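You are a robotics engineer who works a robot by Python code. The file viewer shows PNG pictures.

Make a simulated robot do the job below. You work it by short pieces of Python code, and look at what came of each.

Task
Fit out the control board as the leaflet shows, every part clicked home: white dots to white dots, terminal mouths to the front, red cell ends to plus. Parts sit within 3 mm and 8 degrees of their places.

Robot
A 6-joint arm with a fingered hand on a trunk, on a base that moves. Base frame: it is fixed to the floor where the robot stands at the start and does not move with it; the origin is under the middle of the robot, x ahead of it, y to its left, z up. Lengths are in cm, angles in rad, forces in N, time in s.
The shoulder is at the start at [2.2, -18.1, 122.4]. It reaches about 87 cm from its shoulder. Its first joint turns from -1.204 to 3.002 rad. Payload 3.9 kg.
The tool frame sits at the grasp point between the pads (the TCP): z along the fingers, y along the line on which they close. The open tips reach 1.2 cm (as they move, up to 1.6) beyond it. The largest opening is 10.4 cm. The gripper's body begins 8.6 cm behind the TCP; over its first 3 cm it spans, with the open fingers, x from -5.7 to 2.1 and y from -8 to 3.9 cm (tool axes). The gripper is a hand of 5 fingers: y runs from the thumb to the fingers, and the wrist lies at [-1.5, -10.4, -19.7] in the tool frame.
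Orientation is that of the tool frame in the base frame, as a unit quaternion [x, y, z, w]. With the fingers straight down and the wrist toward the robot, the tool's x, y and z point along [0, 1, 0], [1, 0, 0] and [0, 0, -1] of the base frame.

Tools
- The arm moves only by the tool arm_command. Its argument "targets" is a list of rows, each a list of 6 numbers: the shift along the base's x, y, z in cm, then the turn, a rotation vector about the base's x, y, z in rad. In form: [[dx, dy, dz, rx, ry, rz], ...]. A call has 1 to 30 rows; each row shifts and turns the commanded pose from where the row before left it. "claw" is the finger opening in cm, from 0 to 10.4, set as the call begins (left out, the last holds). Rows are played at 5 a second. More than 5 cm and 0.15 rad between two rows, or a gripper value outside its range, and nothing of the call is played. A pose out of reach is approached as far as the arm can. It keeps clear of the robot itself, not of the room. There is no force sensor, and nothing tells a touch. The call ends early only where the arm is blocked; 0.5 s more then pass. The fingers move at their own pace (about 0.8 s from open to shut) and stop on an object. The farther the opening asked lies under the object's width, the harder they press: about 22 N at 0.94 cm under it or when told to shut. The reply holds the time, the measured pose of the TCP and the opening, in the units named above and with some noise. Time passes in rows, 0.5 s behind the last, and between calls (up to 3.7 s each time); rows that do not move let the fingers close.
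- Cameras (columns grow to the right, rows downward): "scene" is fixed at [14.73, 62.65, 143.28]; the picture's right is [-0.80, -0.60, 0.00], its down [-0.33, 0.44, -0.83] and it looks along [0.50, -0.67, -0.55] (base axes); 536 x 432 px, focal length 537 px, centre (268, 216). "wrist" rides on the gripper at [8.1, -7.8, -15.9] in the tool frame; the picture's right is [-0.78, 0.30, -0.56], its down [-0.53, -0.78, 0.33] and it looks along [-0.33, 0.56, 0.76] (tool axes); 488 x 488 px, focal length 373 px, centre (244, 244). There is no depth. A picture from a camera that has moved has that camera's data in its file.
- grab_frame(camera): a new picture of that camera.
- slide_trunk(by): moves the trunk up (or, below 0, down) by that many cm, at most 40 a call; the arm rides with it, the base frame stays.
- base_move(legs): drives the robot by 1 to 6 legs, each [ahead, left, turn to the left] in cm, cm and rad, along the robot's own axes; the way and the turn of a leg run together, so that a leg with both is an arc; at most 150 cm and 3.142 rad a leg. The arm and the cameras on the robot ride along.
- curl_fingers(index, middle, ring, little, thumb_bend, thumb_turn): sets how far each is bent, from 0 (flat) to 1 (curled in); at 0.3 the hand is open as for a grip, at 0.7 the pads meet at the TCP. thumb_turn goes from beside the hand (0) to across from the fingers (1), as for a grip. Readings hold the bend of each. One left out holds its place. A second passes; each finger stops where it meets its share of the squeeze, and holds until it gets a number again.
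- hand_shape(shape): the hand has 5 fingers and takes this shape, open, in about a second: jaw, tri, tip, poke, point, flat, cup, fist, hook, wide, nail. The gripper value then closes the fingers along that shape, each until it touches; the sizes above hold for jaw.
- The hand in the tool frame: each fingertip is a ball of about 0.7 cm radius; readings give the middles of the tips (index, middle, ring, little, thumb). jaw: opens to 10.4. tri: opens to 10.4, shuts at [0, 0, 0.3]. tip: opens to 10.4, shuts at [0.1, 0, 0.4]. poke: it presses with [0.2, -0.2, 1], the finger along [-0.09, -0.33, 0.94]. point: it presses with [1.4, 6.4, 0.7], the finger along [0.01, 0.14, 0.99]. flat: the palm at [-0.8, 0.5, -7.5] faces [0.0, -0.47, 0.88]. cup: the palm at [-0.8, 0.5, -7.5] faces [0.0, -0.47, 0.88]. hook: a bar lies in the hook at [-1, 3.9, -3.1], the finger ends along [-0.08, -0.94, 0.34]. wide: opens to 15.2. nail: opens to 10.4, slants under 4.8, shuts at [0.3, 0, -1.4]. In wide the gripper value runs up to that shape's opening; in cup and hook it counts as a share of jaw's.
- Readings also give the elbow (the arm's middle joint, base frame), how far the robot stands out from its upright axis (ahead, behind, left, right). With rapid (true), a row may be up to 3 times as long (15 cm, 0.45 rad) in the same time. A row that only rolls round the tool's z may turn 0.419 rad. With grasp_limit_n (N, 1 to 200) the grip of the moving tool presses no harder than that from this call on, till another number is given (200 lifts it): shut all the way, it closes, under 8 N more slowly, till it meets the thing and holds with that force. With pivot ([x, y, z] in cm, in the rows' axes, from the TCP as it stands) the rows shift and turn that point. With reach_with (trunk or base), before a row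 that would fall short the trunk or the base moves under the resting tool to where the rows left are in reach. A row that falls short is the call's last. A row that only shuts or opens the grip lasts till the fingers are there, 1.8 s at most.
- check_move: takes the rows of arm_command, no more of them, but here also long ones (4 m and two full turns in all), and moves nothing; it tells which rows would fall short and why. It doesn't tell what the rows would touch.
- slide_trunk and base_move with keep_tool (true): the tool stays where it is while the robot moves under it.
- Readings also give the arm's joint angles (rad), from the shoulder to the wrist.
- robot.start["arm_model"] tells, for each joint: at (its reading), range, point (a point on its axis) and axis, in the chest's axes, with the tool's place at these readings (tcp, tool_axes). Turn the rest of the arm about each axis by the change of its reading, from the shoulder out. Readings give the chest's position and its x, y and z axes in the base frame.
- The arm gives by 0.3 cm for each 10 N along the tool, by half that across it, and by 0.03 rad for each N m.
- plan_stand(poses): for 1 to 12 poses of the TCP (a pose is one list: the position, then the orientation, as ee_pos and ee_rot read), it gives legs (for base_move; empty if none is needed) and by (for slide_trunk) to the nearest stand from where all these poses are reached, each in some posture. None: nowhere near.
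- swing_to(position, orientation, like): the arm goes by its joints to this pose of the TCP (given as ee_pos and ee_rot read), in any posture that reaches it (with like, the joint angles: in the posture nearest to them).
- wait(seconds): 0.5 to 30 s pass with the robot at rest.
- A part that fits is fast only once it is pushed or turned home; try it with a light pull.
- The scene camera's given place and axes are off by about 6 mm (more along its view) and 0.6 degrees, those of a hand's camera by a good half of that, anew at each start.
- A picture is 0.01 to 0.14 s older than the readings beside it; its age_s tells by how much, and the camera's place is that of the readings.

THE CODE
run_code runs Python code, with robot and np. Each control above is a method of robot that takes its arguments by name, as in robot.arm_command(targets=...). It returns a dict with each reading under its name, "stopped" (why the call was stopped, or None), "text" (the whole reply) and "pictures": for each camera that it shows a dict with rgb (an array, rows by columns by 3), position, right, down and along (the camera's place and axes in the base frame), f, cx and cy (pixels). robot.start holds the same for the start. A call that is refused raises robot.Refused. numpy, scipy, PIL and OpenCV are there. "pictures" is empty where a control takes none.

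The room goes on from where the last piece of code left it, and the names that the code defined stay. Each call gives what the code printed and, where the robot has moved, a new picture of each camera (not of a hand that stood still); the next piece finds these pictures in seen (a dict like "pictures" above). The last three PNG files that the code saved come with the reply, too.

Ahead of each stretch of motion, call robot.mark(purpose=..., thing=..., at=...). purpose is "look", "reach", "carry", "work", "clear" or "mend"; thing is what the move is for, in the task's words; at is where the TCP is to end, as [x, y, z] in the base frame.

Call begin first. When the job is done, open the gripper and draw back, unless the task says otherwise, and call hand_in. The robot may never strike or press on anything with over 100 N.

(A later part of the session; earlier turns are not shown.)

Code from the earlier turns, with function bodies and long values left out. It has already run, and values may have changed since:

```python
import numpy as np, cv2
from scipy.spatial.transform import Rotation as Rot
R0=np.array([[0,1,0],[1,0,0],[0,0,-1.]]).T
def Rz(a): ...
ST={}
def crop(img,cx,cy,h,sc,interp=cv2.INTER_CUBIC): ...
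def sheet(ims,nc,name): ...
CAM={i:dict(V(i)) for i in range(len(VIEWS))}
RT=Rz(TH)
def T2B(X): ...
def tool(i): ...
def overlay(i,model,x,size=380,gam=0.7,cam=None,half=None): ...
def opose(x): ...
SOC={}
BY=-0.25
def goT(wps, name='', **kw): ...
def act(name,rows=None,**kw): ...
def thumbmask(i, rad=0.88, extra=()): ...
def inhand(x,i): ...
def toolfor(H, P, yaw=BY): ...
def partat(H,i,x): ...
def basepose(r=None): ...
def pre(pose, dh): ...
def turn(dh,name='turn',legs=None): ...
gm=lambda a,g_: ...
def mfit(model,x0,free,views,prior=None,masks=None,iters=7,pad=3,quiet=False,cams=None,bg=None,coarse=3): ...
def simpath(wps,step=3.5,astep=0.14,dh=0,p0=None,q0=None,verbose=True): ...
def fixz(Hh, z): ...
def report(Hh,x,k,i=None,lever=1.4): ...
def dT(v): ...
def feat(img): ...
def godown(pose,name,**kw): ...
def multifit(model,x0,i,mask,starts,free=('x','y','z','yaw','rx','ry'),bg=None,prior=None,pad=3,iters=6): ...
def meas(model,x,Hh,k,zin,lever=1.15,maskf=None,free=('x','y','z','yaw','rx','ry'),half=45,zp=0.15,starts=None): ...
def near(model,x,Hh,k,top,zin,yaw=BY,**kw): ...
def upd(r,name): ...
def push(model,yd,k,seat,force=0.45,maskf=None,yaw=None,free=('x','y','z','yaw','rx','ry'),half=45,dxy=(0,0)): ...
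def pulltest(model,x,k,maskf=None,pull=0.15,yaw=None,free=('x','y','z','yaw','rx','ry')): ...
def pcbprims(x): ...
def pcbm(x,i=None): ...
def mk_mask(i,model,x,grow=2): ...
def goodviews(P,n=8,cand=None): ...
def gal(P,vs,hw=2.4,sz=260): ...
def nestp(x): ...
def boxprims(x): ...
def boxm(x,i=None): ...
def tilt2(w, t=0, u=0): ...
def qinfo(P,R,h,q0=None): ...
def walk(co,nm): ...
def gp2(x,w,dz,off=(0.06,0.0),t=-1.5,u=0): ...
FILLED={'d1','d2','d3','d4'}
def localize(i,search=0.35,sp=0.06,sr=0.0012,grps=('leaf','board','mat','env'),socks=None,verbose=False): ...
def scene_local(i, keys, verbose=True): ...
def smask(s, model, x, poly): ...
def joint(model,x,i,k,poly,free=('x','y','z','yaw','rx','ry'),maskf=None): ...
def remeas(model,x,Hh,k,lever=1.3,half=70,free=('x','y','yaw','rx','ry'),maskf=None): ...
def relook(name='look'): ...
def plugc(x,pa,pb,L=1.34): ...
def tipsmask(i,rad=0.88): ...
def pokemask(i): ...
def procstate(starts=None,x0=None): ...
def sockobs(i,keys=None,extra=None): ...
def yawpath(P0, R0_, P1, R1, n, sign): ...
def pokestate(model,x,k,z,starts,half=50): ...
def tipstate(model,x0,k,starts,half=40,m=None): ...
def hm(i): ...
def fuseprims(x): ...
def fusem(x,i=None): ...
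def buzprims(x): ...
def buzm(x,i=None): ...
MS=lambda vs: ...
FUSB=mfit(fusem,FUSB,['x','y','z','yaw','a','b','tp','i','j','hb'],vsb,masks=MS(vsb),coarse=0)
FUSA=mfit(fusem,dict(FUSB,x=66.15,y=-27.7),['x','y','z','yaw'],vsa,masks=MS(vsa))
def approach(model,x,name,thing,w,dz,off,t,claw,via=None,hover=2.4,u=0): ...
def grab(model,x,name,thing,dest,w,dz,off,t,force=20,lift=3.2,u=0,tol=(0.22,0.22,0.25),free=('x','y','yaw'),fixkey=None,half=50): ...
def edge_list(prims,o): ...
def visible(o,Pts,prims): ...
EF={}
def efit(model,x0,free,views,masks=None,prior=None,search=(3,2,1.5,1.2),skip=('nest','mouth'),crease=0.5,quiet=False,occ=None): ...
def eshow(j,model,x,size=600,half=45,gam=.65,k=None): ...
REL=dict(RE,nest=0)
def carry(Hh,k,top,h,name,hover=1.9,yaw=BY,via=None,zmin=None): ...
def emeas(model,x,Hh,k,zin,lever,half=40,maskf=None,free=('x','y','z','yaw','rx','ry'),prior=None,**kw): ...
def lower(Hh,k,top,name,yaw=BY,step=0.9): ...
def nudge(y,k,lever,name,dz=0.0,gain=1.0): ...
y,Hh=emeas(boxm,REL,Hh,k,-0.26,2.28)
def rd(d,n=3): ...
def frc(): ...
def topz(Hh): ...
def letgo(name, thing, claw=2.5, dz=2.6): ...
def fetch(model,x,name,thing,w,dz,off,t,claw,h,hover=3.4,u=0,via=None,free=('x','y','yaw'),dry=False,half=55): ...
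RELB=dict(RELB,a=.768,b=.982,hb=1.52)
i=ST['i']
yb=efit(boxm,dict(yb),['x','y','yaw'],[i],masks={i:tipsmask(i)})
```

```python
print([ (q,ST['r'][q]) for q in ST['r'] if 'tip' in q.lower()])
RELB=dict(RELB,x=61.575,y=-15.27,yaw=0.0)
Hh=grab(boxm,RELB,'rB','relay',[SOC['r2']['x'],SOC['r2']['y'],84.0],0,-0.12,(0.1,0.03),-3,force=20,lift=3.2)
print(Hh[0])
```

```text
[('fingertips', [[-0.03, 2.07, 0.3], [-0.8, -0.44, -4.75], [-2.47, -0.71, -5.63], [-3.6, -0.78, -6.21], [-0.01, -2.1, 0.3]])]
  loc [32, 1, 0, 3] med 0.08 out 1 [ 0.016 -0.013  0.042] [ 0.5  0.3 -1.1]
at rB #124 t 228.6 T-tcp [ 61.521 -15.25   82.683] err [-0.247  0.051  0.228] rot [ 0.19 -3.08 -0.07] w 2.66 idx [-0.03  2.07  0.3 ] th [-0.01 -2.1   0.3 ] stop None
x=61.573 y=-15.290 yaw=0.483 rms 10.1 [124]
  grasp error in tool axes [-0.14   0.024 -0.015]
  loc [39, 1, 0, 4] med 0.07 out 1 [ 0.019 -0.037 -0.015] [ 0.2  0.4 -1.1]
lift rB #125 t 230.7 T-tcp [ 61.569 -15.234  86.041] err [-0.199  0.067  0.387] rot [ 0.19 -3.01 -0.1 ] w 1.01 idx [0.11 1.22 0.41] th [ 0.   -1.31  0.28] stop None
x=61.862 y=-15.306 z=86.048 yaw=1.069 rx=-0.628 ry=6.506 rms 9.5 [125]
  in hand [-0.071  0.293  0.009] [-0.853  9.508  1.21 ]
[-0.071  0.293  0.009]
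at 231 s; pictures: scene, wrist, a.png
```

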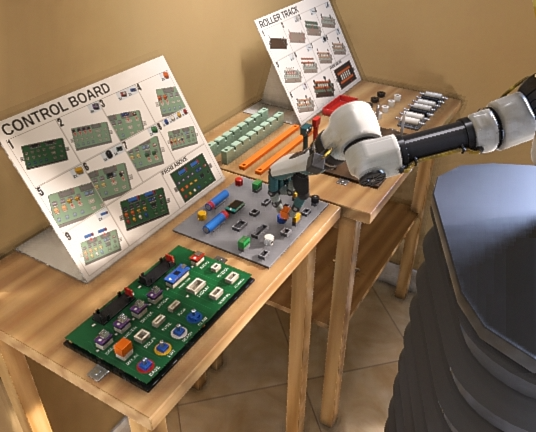

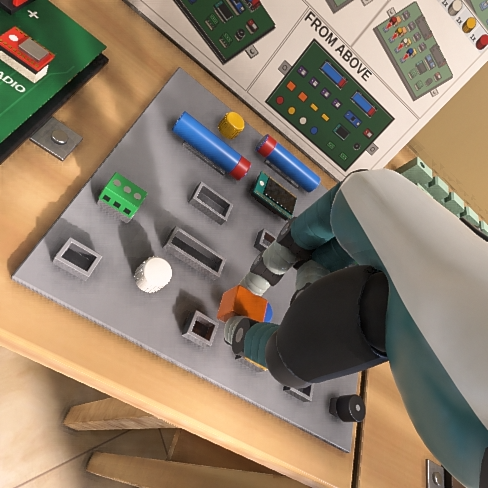

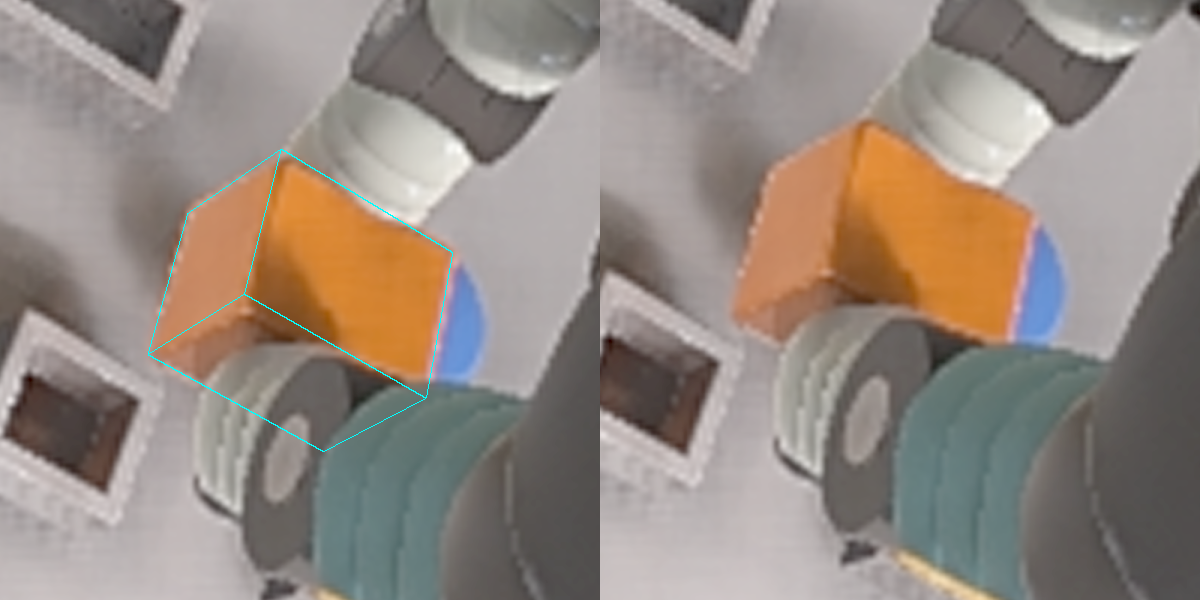

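```python
i=ST['i'];x0=partat((np.array([-0.04,0.05,-0.12]),Hh[1]),i,REL);best=None
for ry in(-3,2,7):
  for dx in(-.1,.1):
    ys=efit(boxm,dict(x0,ry=ry,rx=0,yaw=0,x=x0['x']+dx),['x','y','z','yaw','rx','ry'],[i],masks={i:thumbmask(i)},prior={'z':.1,'rx':5,'ry':5,'yaw':5},search=(4,3,2,1.5,1.2))
    if best is None or ys['cost']<best['cost']:best=ys
ys=efit(boxm,best,['x','y','z','yaw','rx','ry'],[i],masks={i:thumbmask(i)},prior={'z':.1,'rx':5,'ry':5,'yaw':5})
Hn=inhand(ys,i);print(Hn[0],np.degrees(Rot.from_matrix(R0@Hn[1]).as_rotvec()))
sheet([eshow(i,boxm,ys,700,40),eshow('S%d'%i,boxm,ys,700,14)],2,'a.png')
```

```text
E: x=61.768(0.04) y=-15.330(0.03) z=86.061(0.06) yaw=4.182(0.76) rx=0.576(0.81) ry=0.793(1.42) cost 0.26 n 82
  E: x=61.770(0.04) y=-15.336(0.03) z=86.054(0.06) yaw=4.284(0.75) rx=0.752(0.81) ry=0.617(1.39) cost 0.26 n 83
  E: x=61.776(0.04) y=-15.334(0.03) z=86.055(0.06) yaw=4.071(0.76) rx=0.700(0.80) ry=1.171(1.40) cost 0.26 n 84
  E: x=61.777(0.04) y=-15.335(0.03) z=86.053(0.06) yaw=4.065(0.76) rx=0.716(0.80) ry=1.193(1.40) cost 0.25 n 84
  E: x=61.779(0.04) y=-15.331(0.03) z=86.060(0.06) yaw=3.957(0.75) rx=0.695(0.79) ry=1.758(1.42) cost 0.28 n 85
  E: x=61.782(0.04) y=-15.333(0.03) z=86.057(0.06) yaw=3.915(0.75) rx=0.714(0.79) ry=1.873(1.43) cost 0.27 n 83
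  E: x=61.802(0.04) y=-15.360(0.03) z=86.012(0.06) yaw=4.332(0.74) rx=0.985(0.81) ry=1.055(1.38) cost 0.21 n 83
[-0.125  0.231  0.041] [0.87  4.104 4.394]
at 231 s; pictures: a.png
```

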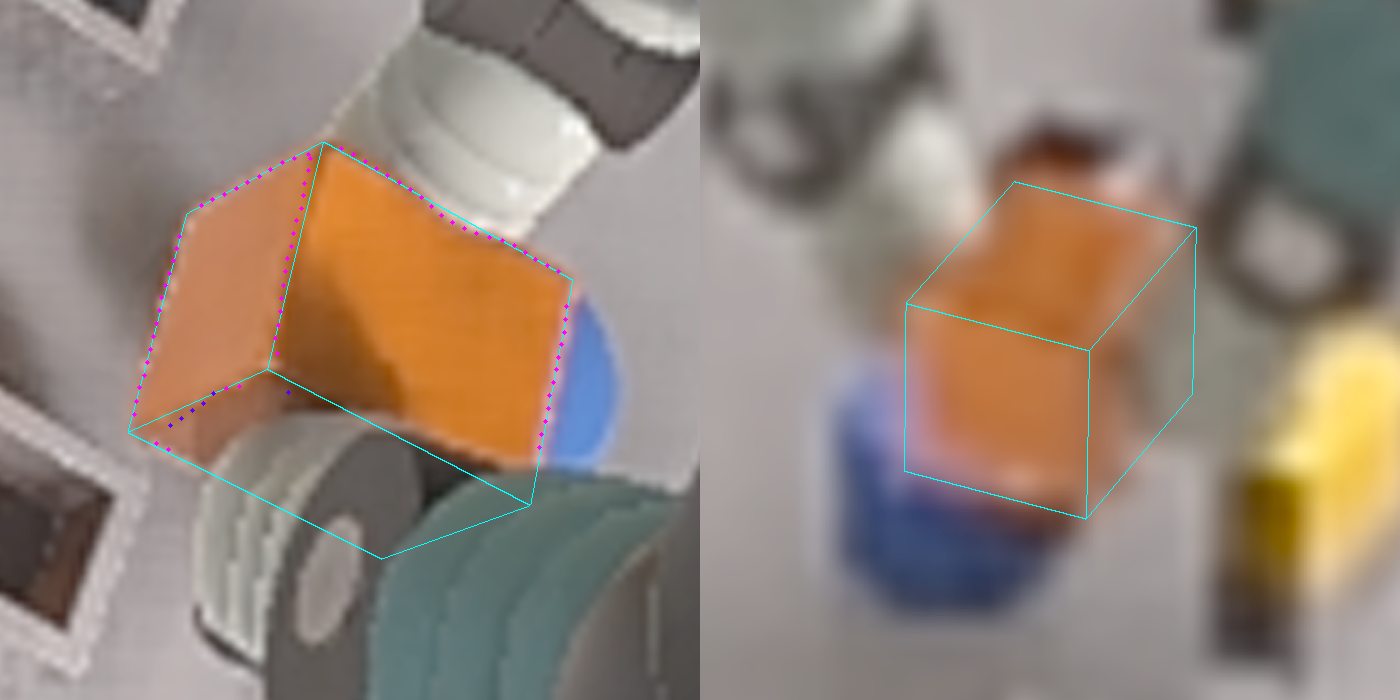

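```python
zin=-0.15;Hh=fixz(Hn,zin);k='r2';print(Hh[0])
Pn=toolfor(Hh,[SOC[k]['x'],SOC[k]['y'],84.8]);print([(h,qinfo(*Pn,h)) for h in(60,63,66)])
carry(Hh,k,84.82,64,'rB',hover=1.7)
y,Hh=emeas(boxm,REL,Hh,k,zin,2.2)
```

```text
[-0.024  0.129 -0.15 ]
[(60, ([-0.06, 0.1, 1.67, -0.54, -1.27, 1.12], 'lim 0.50 (j1)', 'body 0.08', 'sig 0.43')), (63, ([-0.11, 0.16, 1.71, -0.5, -1.3, 1.18], 'lim 0.56 (j1)', 'body 0.14', 'sig 0.43')), (66, ([-0.16, 0.21, 1.74, -0.47, -1.33, 1.24], 'lim 0.62 (j1)', 'body 0.19', 'sig 0.43'))]
rows 6 sig 0.28 lim 0.57 body 0.17 maxstep 0.13 end [-0.123  0.184  1.776 -0.477 -1.358  1.173]
  pre [63.443 -9.765 86.361] ([-0.13, 0.18, 1.72, -0.49, -1.31, 1.2], 'lim 0.58 (j1)', 'body 0.16', 'sig 0.43')
  loc [21, 0, 0, 3] med 0.13 out 2 [0.041 0.019 0.027] [-0.1 -0.6 -0.7]
carry rB #126 t 232.5 T-tcp [63.695 -9.854 86.162] err [ 0.053 -0.022  0.188] rot [ -2.29  -3.89 -38.05] w 1.01 idx [0.11 1.22 0.41] th [ 0.03 -1.18  0.2 ] stop None
  loc [7, 14, 0, 0] med 0.12 out 1 [ 0.016 -0.085 -0.033] [-0.   0.5 -1.1]
turn #127 t 234.4 T-tcp [66.47  20.781 86.131] err [ 0.514 -0.026  0.157] rot [-1.25 -4.35 -4.54] w 1.01 idx [0.11 1.22 0.41] th [ 0.3  -1.24  0.3 ] stop None
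  base [12.44, 11.4, 1.119]
  E: x=66.606(0.03) y=20.922(0.02) z=86.298(0.04) yaw=-10.661(0.63) rx=-0.431(0.60) ry=0.505(1.15) cost 0.59 n 81
  in hand [ 0.148  0.137 -0.16 ] [ 0.441  4.977 -6.091]
  part at 66.612 20.916 86.289  tip off 0.232 0.155  rx -0.4 ry 0.5 yaw -10.7
at 234 s; pictures: scene, wrist, a.png
```

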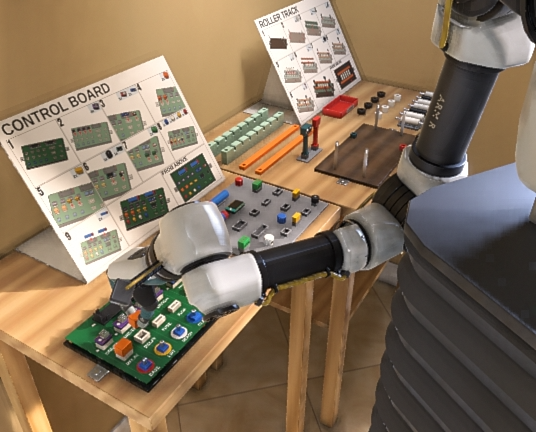

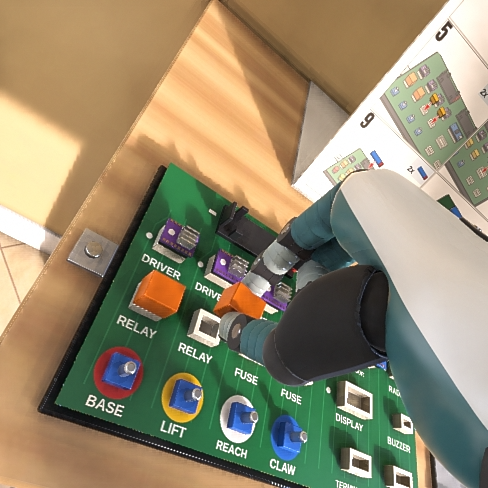

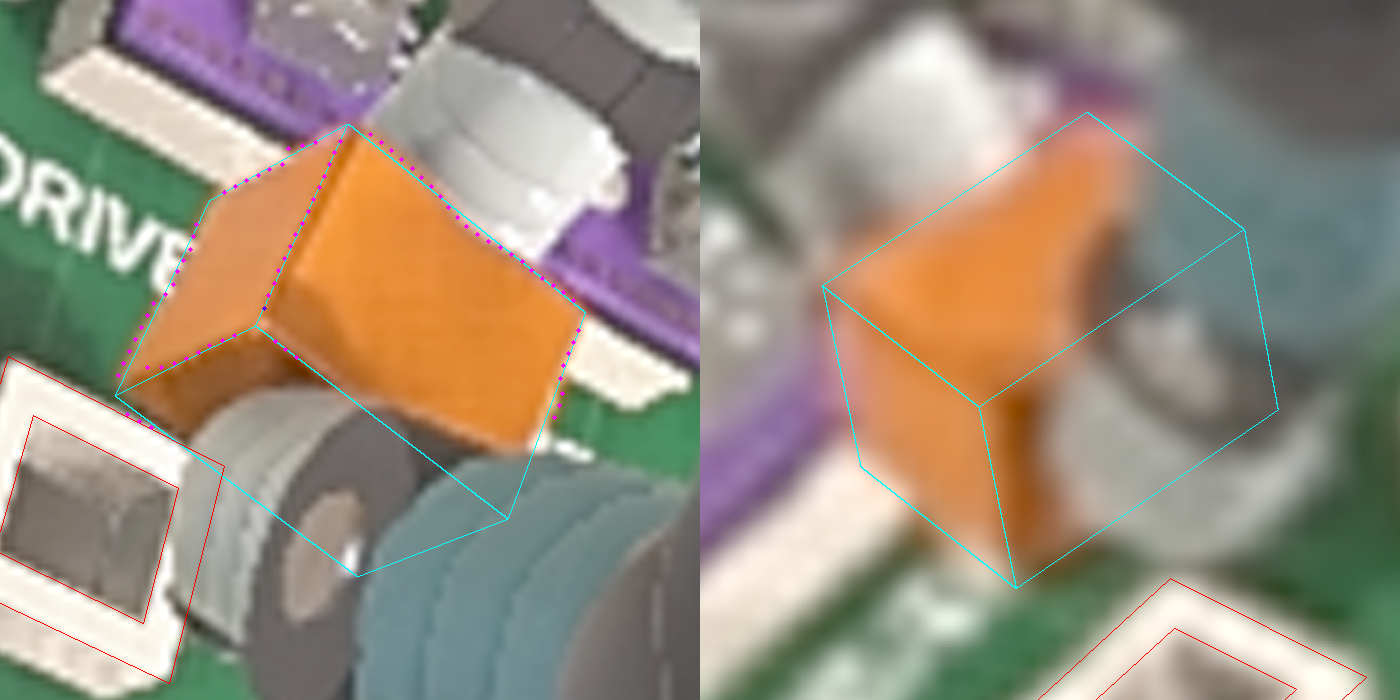

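```python
lower(Hh,k,84.85,'lower rB')
y,Hh=emeas(boxm,REL,Hh,k,zin,2.2)
```

```text
loc [3, 11, 0, 0] med 0.12 out 0 [ 0.019 -0.032 -0.044] [-1.6 -0.7 -0.6]
lower rB #128 t 235.8 T-tcp [66.214 20.49  84.721] err [ 0.027 -0.091  0.219] rot [-0.38 -4.96  5.87] w 1.01 idx [0.11 1.22 0.41] th [-0.02 -1.26  0.38] stop None
  E: x=66.361(0.03) y=20.554(0.03) z=84.884(0.04) yaw=6.437(0.80) rx=-1.353(1.06) ry=-0.006(1.28) cost 0.53 n 84
  in hand [ 0.047  0.166 -0.149] [-0.697  4.913  0.619]
  part at 66.360 20.554 84.884  tip off 0.009 -0.246  rx -1.4 ry -0.0 yaw 6.4
at 236 s; pictures: scene, wrist, a.png
```

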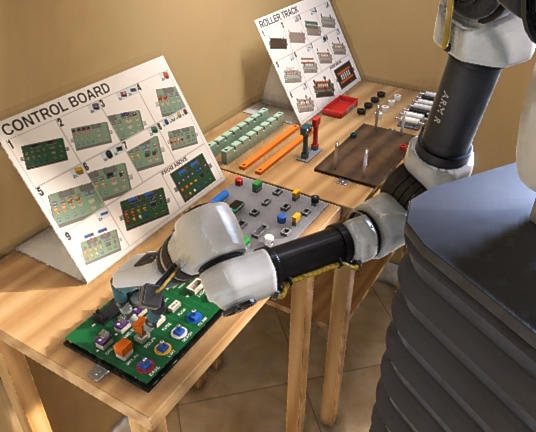

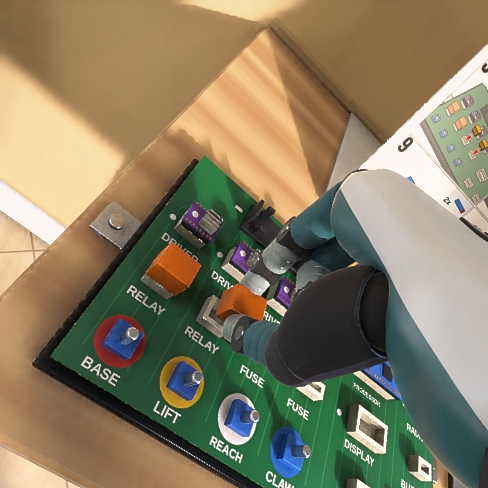

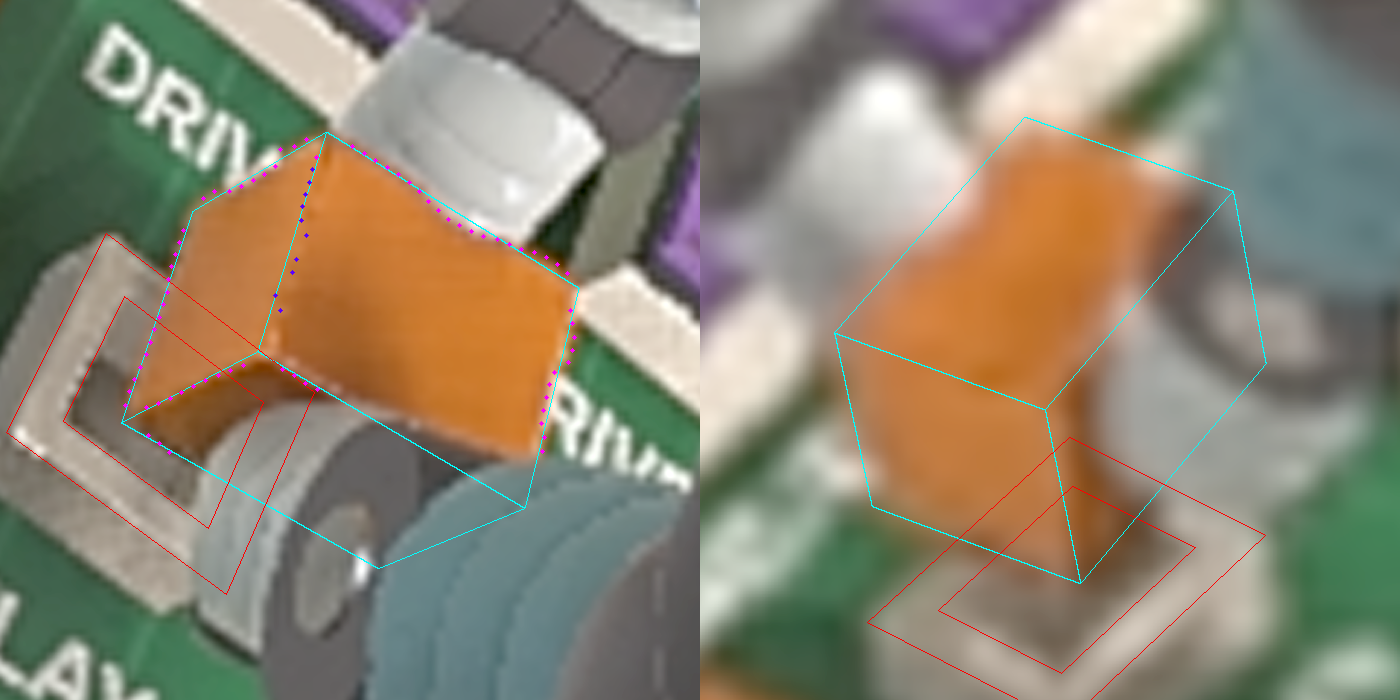

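```python
for n in range(10):
    r=robot.grab_frame(camera='wrist')
    print({q:r[q] for q in r if q in('time','t','fingertips')} if n else list(r.keys()))
print(ST['r'].keys())
```

```text
['stopped', 'text', 'taken', 'pictures']
{}
{}
{}
{}
{}
{}
{}
{}
{}
dict_keys(['stopped', 'text', 'time_s', 'ee_pos', 'ee_rot', 'width', 'shape', 'bend', 'fingertips', 'joint angles', 'elbow', "joints allow a turn about the tool's z of", 'trunk travel left (down, up)', 'robot x, y, heading', 'stands out', 'chest position', 'chest axes', 'pictures'])
at 236 s; pictures: none, as the robot has not moved
```

```python
def square(y,k,lever,name,top=None,tilt=False,gain=1.0,yaw=BY):
    # one small move that brings the held part's plug over socket k, square
    pos,R=opose(y);tip=pos+R@[0,0,-lever];Rw=RT@Rz(np.radians(yaw));rv=Rot.from_matrix(Rw@R.T).as_rotvec()*gain
    if not tilt:rv[:2]=0
    D=Rot.from_rotvec(rv).as_matrix();p,_=tool(ST['i']);tip2=p+D@(tip-p);pos2=p+D@(pos-p)
    want=T2B([SOC[k]['x'],SOC[k]['y'],0]);d=np.r_[(want-tip2)[:2],0 if top is None else top-pos2[2]]
    n=1 if np.linalg.norm(rv)<0.09 else 2
    act(name,[[float(a) for a in np.r_[d,rv]/n]]*n+[[0.]*6]);ST['ez']=ST['p'][2]-ST['cp'][2]
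square(y,k,2.2,'square rB',top=84.78,gain=0.8)
y,Hh=emeas(boxm,REL,Hh,k,zin,2.2)
```

```text
loc [5, 10, 0, 0] med 0.09 out 0 [-0.    -0.067  0.006] [-1.  -0.7 -0.3]
square rB #129 t 236.9 T-tcp [66.222 20.754 84.569] err [ 0.044 -0.087  0.171] rot [-0.84 -5.09  0.43] w 1.01 idx [0.11 1.22 0.41] th [ 0.22 -1.18  0.31] stop None
  E: x=66.387(0.03) y=20.799(0.03) z=84.732(0.04) yaw=2.527(0.87) rx=-1.611(0.88) ry=-0.979(1.69) cost 0.47 n 74
  in hand [ 0.041  0.179 -0.148] [-0.638  4.064  2.147]
  part at 66.386 20.801 84.734  tip off 0.069 -0.009  rx -1.6 ry -1.0 yaw 2.5
at 237 s; pictures: scene, wrist, a.png
```

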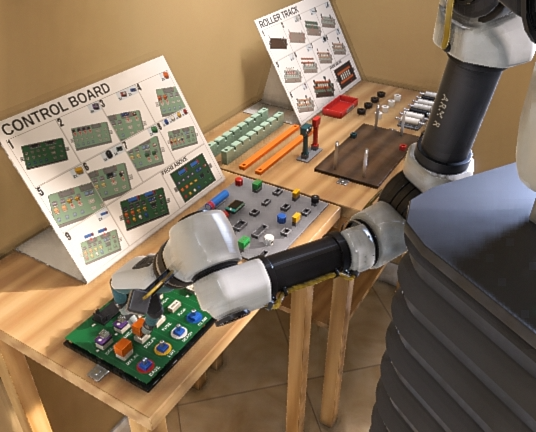

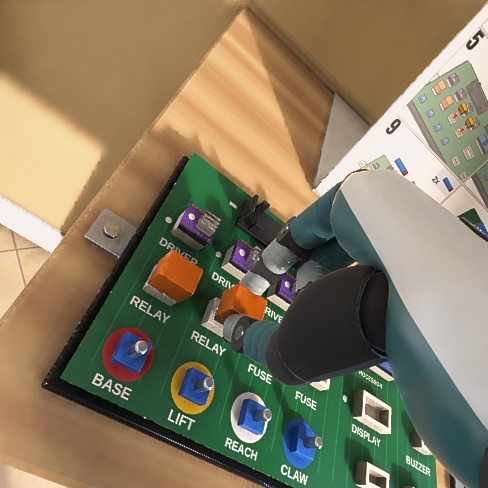

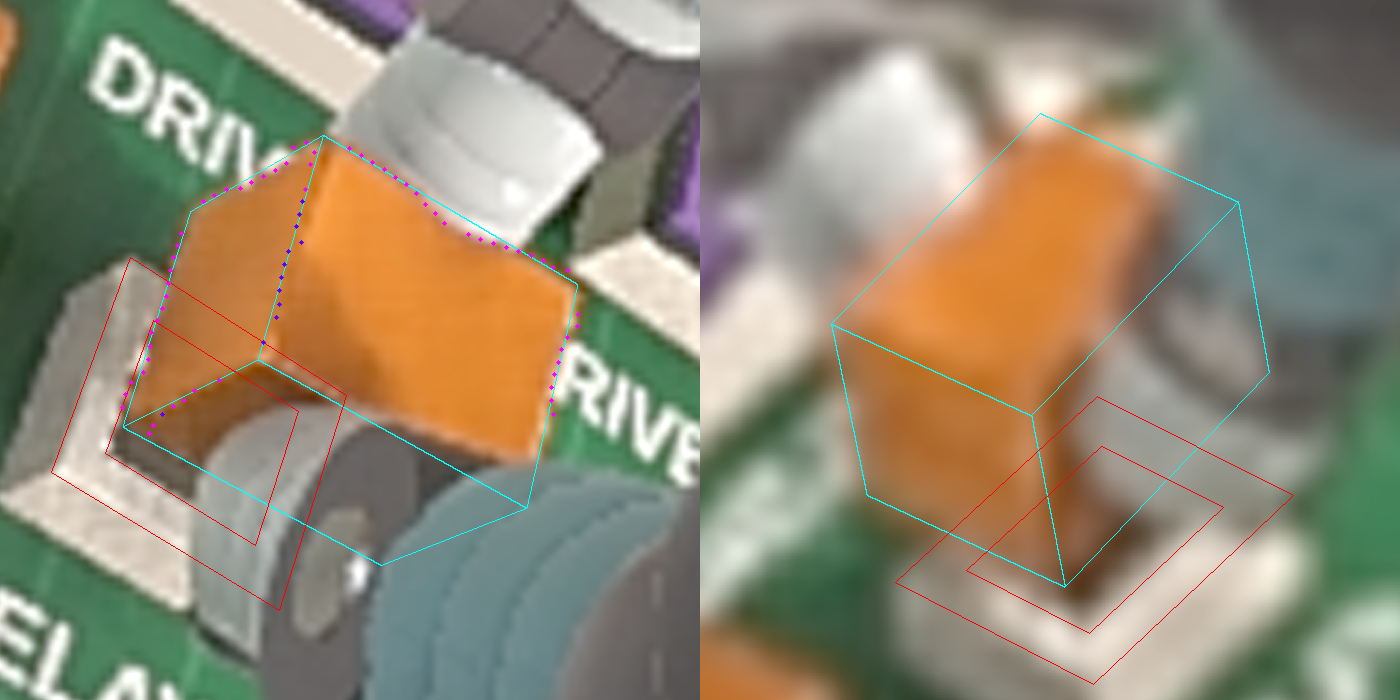

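```python
def mefit(model,x0,i,starts,free=('x','y','z','yaw','rx','ry'),maskf=None,prior=None,**kw):
    out=[]
    for s in starts:
        xs=dict(x0,**{q:x0[q]+v for q,v in s.items()})
        ys=efit(model,xs,list(free),[i],masks={i:(maskf or thumbmask)(i)},prior=prior or {'z':.04,'rx':3,'ry':3,'yaw':5},quiet=True,**kw)
        out.append((ys['cost'],ys,EF['ob']))
    out.sort(key=lambda a:a[0]);print('  starts',[(round(c,2),round(q['yaw'],1),round(q['rx'],1),round(q['ry'],1)) for c,q,_ in out]);EF['ob']=out[0][2];return out[0][1]
def emeas(model,x,Hh,k,zin,lever,half=40,maskf=None,free=('x','y','z','yaw','rx','ry'),prior=None,starts=({},{'yaw':-5},{'yaw':5},{'yaw':-9,'y':.1},{'yaw':9,'y':-.1}),**kw):
    i=ST['i'];x0=partat(Hh,i,x)
    y=mefit(model,x0,i,starts,free,maskf,prior,**kw)
    Hn=inhand(y,i);print('  in hand',Hn[0],np.degrees(Rot.from_matrix(R0@Hn[1]).as_rotvec()),'cost %.2f'%y['cost'])
    Hn=fixz(Hn,zin) if zin is not None else Hn;y=report(Hn,x,k,lever=lever);scene_local(i,[q for q in('disp','t1','t2','f2','f1','r2','buzz') if q not in FILLED and q!=k],False)
    kk=k if 'a' in SOC[k] else None
    sheet([eshow(i,model,y,700,half,k=kk),eshow('S%d'%i,model,y,700,half*.36,k=kk)],2,'a.png');return y,Hn
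y,Hh=emeas(boxm,REL,Hh,k,zin,2.2)
```

```text
starts [(np.float64(0.48), np.float64(3.5), np.float64(0.7), np.float64(-1.4)), (np.float64(0.5), np.float64(3.8), np.float64(1.1), np.float64(-2.2)), (np.float64(0.52), np.float64(2.9), np.float64(0.7), np.float64(-1.3)), (np.float64(0.53), np.float64(4.1), np.float64(1.1), np.float64(-2.2)), (np.float64(0.54), np.float64(1.8), np.float64(-1.3), np.float64(-1.5))]
  in hand [-0.008  0.176 -0.141] [1.768 3.666 3.022] cost 0.48
  part at 66.379 20.755 84.734  tip off 0.074 0.037  rx 0.7 ry -1.4 yaw 3.5
at 237 s; pictures: a.png
```

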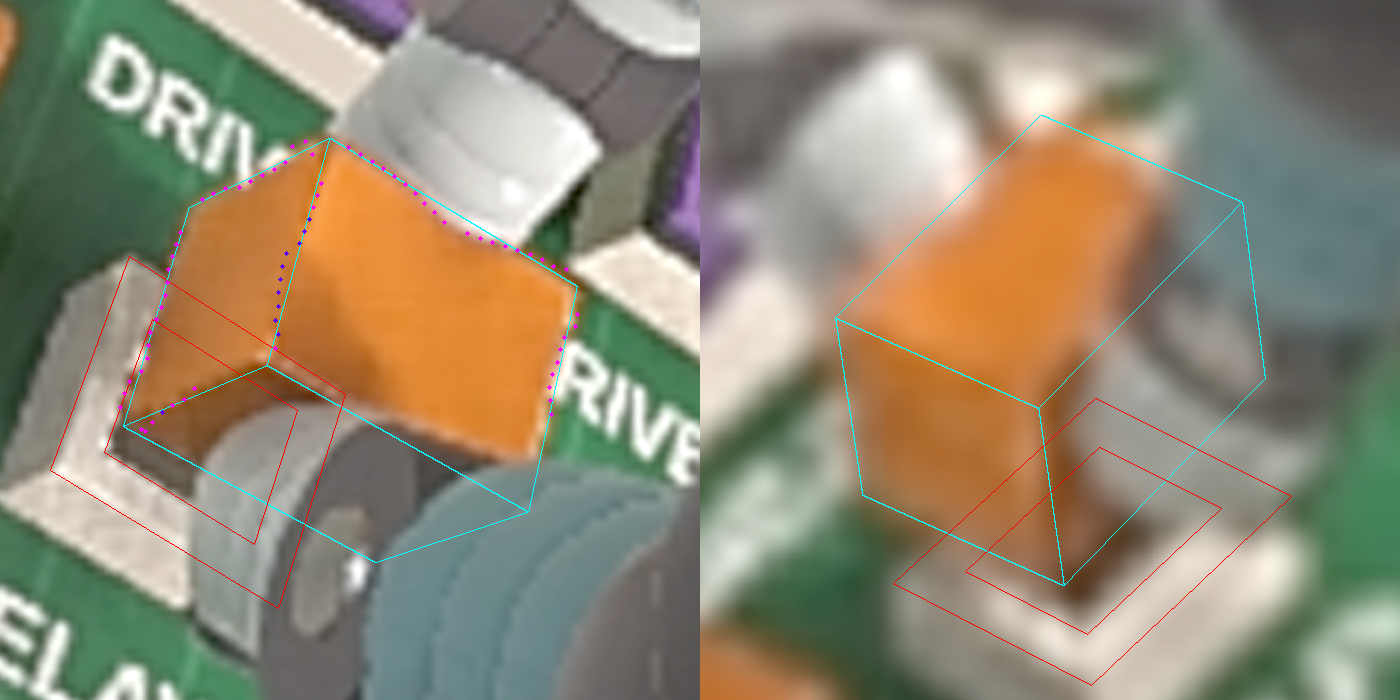

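```python
def topz(Hh): return partat(Hh,ST['i'],REL)['z']
robot.mark(purpose='work',thing='relay',at=(ST['p']+[0,0,-0.8]).tolist())
a=dT([-0.05,-0.01,-0.12]);a[5]=-0.03
act('into mouth',[a,[0,0,-0.2,0,0,0],[0,0,-0.15,0,0,0],[0.]*6])
print('top',topz(Hh),'F',frc())
y,H2=emeas(boxm,REL,Hh,k,None,2.2)
```

```text
loc [10, 10, 0, 0] med 0.08 out 0 [ 0.021 -0.012  0.081] [ 0.5 -1.3 -1.3]
into mouth #130 t 237.8 T-tcp [66.155 20.778 84.267] err [ 0.027 -0.053  0.339] rot [-0.79 -5.01 -1.36] w 1.01 idx [0.11 1.22 0.41] th [ 0.22 -1.18  0.31] stop None
top 84.43185788814483 F 5.611613766852486
  starts [(np.float64(0.29), np.float64(1.0), np.float64(0.2), np.float64(-2.2)), (np.float64(0.31), np.float64(0.7), np.float64(0.2), np.float64(-2.0)), (np.float64(0.32), np.float64(1.4), np.float64(0.3), np.float64(-2.1)), (np.float64(0.34), np.float64(0.5), np.float64(0.1), np.float64(-2.0)), (np.float64(0.36), np.float64(1.6), np.float64(0.4), np.float64(-2.1))]
  in hand [ 0.009  0.168 -0.153] [1.122 2.829 2.36 ] cost 0.29
  part at 66.309 20.786 84.435  tip off 0.035 0.047  rx 0.2 ry -2.2 yaw 1.0
at 238 s; pictures: scene, wrist, a.png
```

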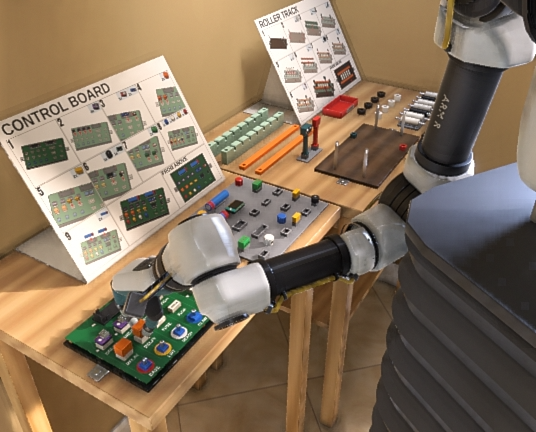

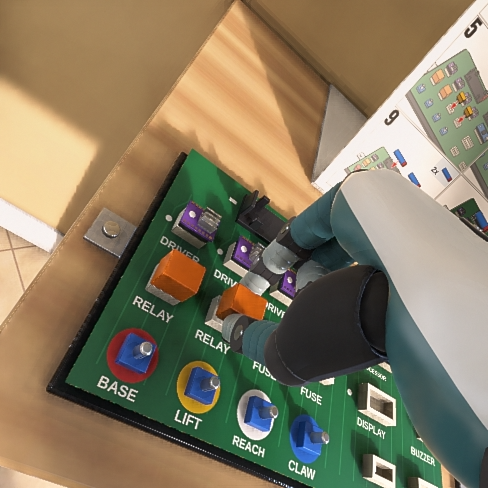

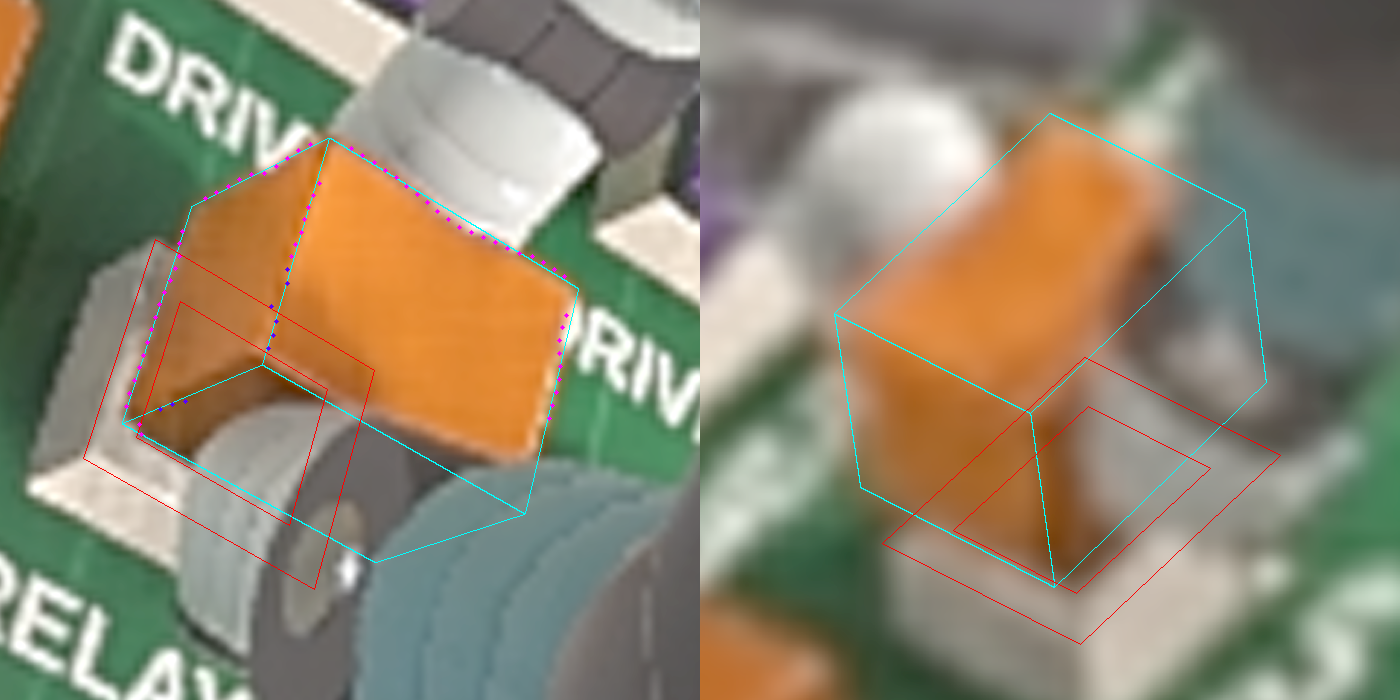

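```python
act('push',[[0,0,-0.3,0,0,0],[0,0,-0.3,0,0,0],[0,0,-0.3,0,0,0],[0,0,-0.2,0,0,0],[0.]*6]);print('top',topz(Hh),'F',frc())
y,H2=emeas(boxm,REL,Hh,k,None,2.2,prior={'z':.1,'rx':3,'ry':3,'yaw':3},starts=({},{'z':.1}))
if abs(y['z']-83.93)<0.1 and topz(Hh)<83.97:
    letgo('off rB','relay');FILLED.add('r2')
    i=ST['i'];RB=dict(REL,x=SOC['r2']['x'],y=SOC['r2']['y'],z=83.945,yaw=BY)
    ya=efit(boxm,RB,['z'],[i,'S%d'%i],masks={i:tipsmask(i)})
    sheet([eshow(i,boxm,ya,700,40,k='r2'),eshow('S%d'%i,boxm,ya,700,15,k='r2')],2,'a.png')
```

```text
loc [6, 9, 0, 0] med 0.05 out 0 [0.019 0.037 0.035] [-0.7 -0.1 -0.1]
push #131 t 238.9 T-tcp [66.18  20.802 83.655] err [ 0.052 -0.029  0.827] rot [-0.7  -5.3  -1.31] w 1.02 idx [0.11 1.22 0.41] th [ 0.22 -1.18  0.31] stop None
top 83.81981054190246 F 21.851299992866778
  starts [(np.float64(0.24), np.float64(1.4), np.float64(-0.2), np.float64(-4.3)), (np.float64(0.25), np.float64(1.4), np.float64(-0.0), np.float64(-4.5))]
  in hand [-0.008  0.13  -0.295] [0.698 0.974 2.679] cost 0.24
  part at 66.282 20.795 83.960  tip off 0.090 0.044  rx -0.2 ry -4.3 yaw 1.4
  loc [7, 14, 0, 0] med 0.09 out 1 [ 0.107 -0.015 -0.014] [-0.3 -0.8 -1.5]
off rB #132 t 241.2 T-tcp [66.157 20.859 86.22 ] err [0.029 0.028 0.197] rot [-0.75 -4.96 -1.3 ] w 2.72 idx [-0.04  1.94  0.39] th [-0.01 -2.    0.28] stop None
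  E: z=83.947(0.01) cost 0.25 n 116
at 241 s; pictures: scene, wrist, a.png
```

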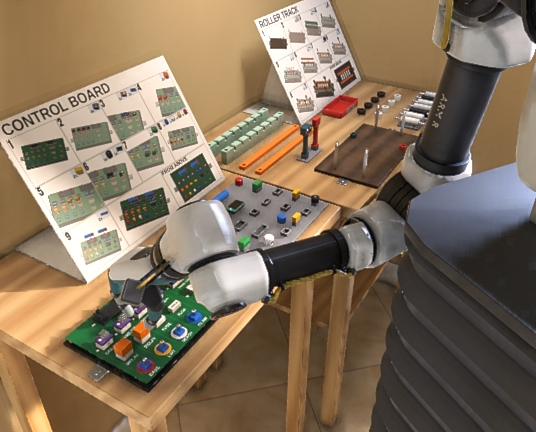

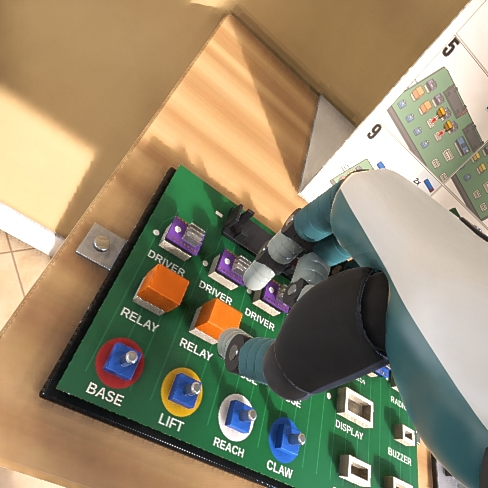

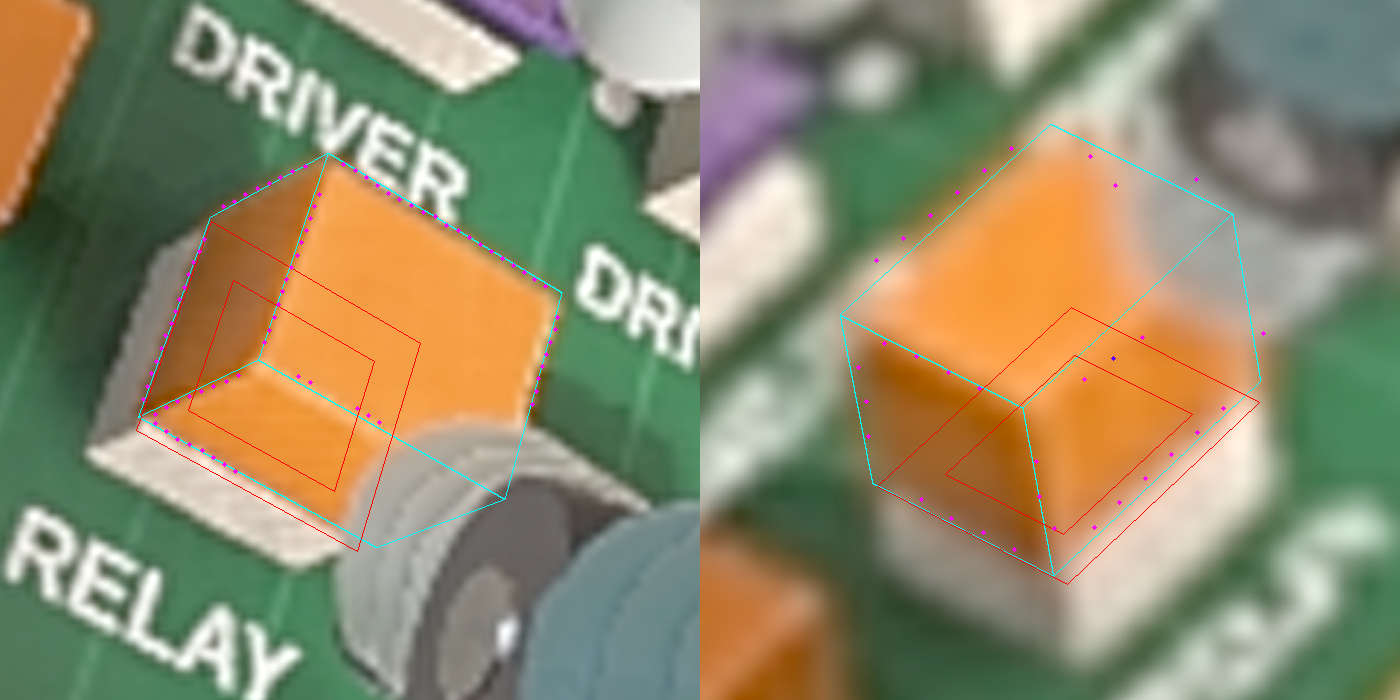

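```python
ims=[]
for F_ in (FUSA,FUSB):
    P=[F_['x'],F_['y'],F_['z']-0.7];vs=goodviews(P,5);ims+=gal(P,vs,1.9,280)
sheet(ims,5,'a.png')
sheet([gm(crop(CAM[127]['rgb'],430,100,60,6),.9),gm(crop(CAM[123]['rgb'],335,110,70,5.1),.8)],2,'b.png')
```

```text
at 241 s; pictures: a.png, b.png
```

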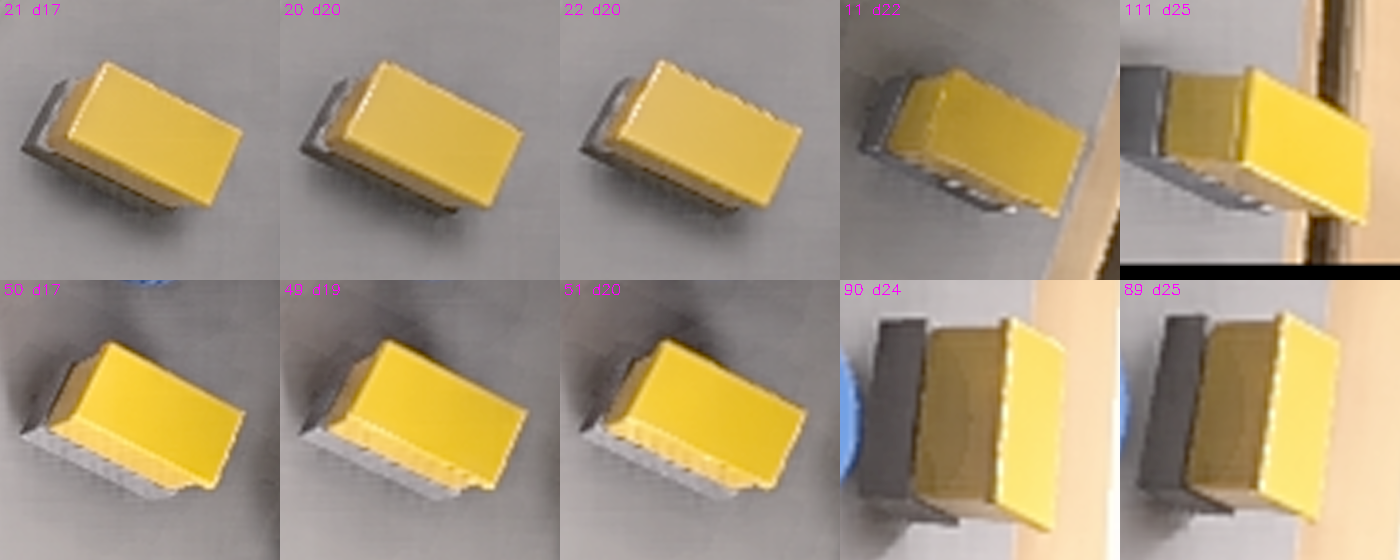

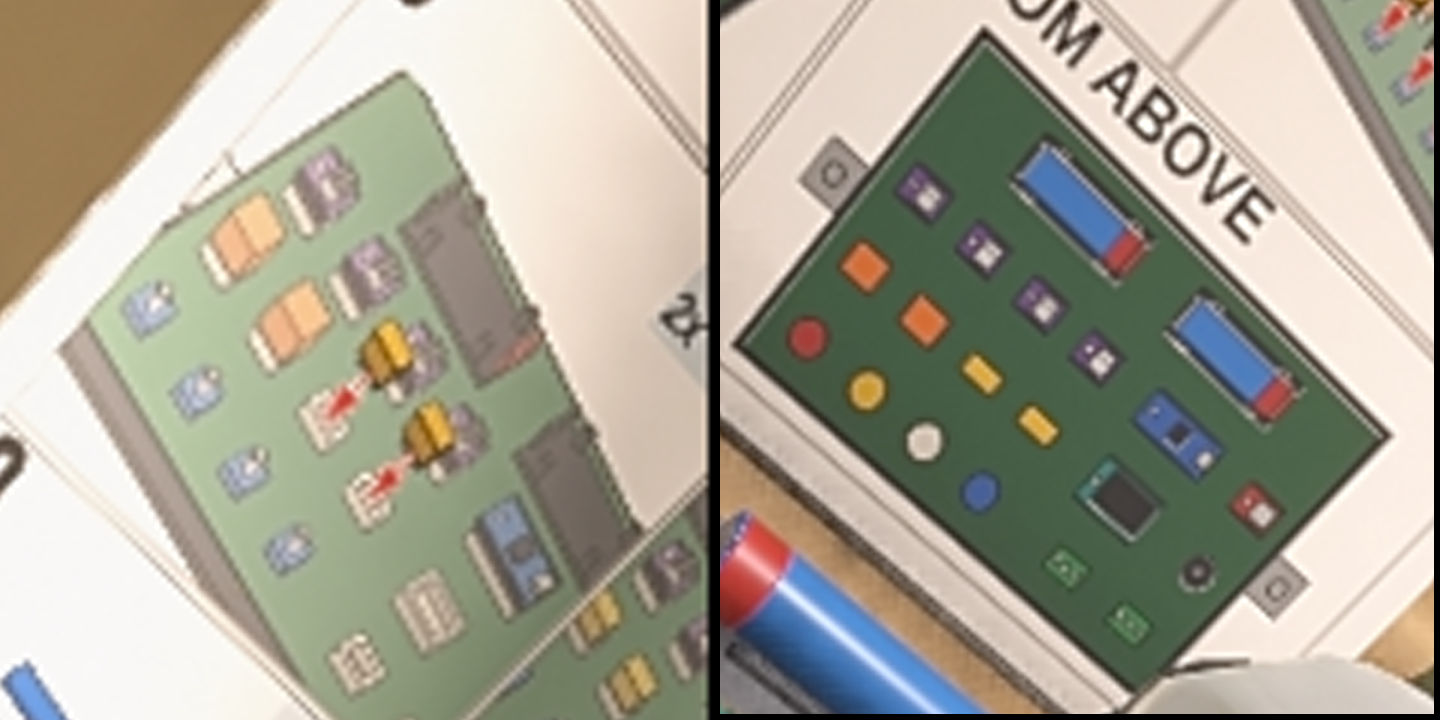

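```python
KN0={'kr':(79.3,-26),'ky':(78.8,-11.2),'kw':(62.9,-11.1),'kb':(64.2,-18.5)}
ims=[];KV={}
for n,(x_,y_) in KN0.items():
    P=[x_,y_,81.4];vs=goodviews(P,40);KV[n]=vs;sel=[vs[int(q)] for q in np.linspace(0,min(len(vs),24)-1,6)];print(n,vs);ims+=gal(P,sel,2.2,250)
sheet(ims,6,'a.png')
```

```text
kr [90, 89, 91, 9, 10, 11, 8, 68, 51, 69, 67, 126, 0, 2, 1]
ky [68, 69, 111, 67, 9, 10, 110, 112, 50, 11, 8, 49, 51, 52, 126, 124, 7, 76, 70, 75, 74, 71, 73, 72, 36, 123, 87, 86, 125, 83, 80, 85, 77, 79, 78, 82, 88, 81, 113, 84]
kw [111, 124, 125, 123, 7, 52, 21, 22, 20, 12, 48, 0, 2, 1]
kb [50, 111, 49, 51, 110, 112, 90, 89, 91, 12, 48, 76, 70, 75, 74, 71, 73, 72, 87, 86, 83, 80, 85, 77, 88, 79, 78, 84, 82, 81, 0, 2, 1]
at 241 s; pictures: a.png
```

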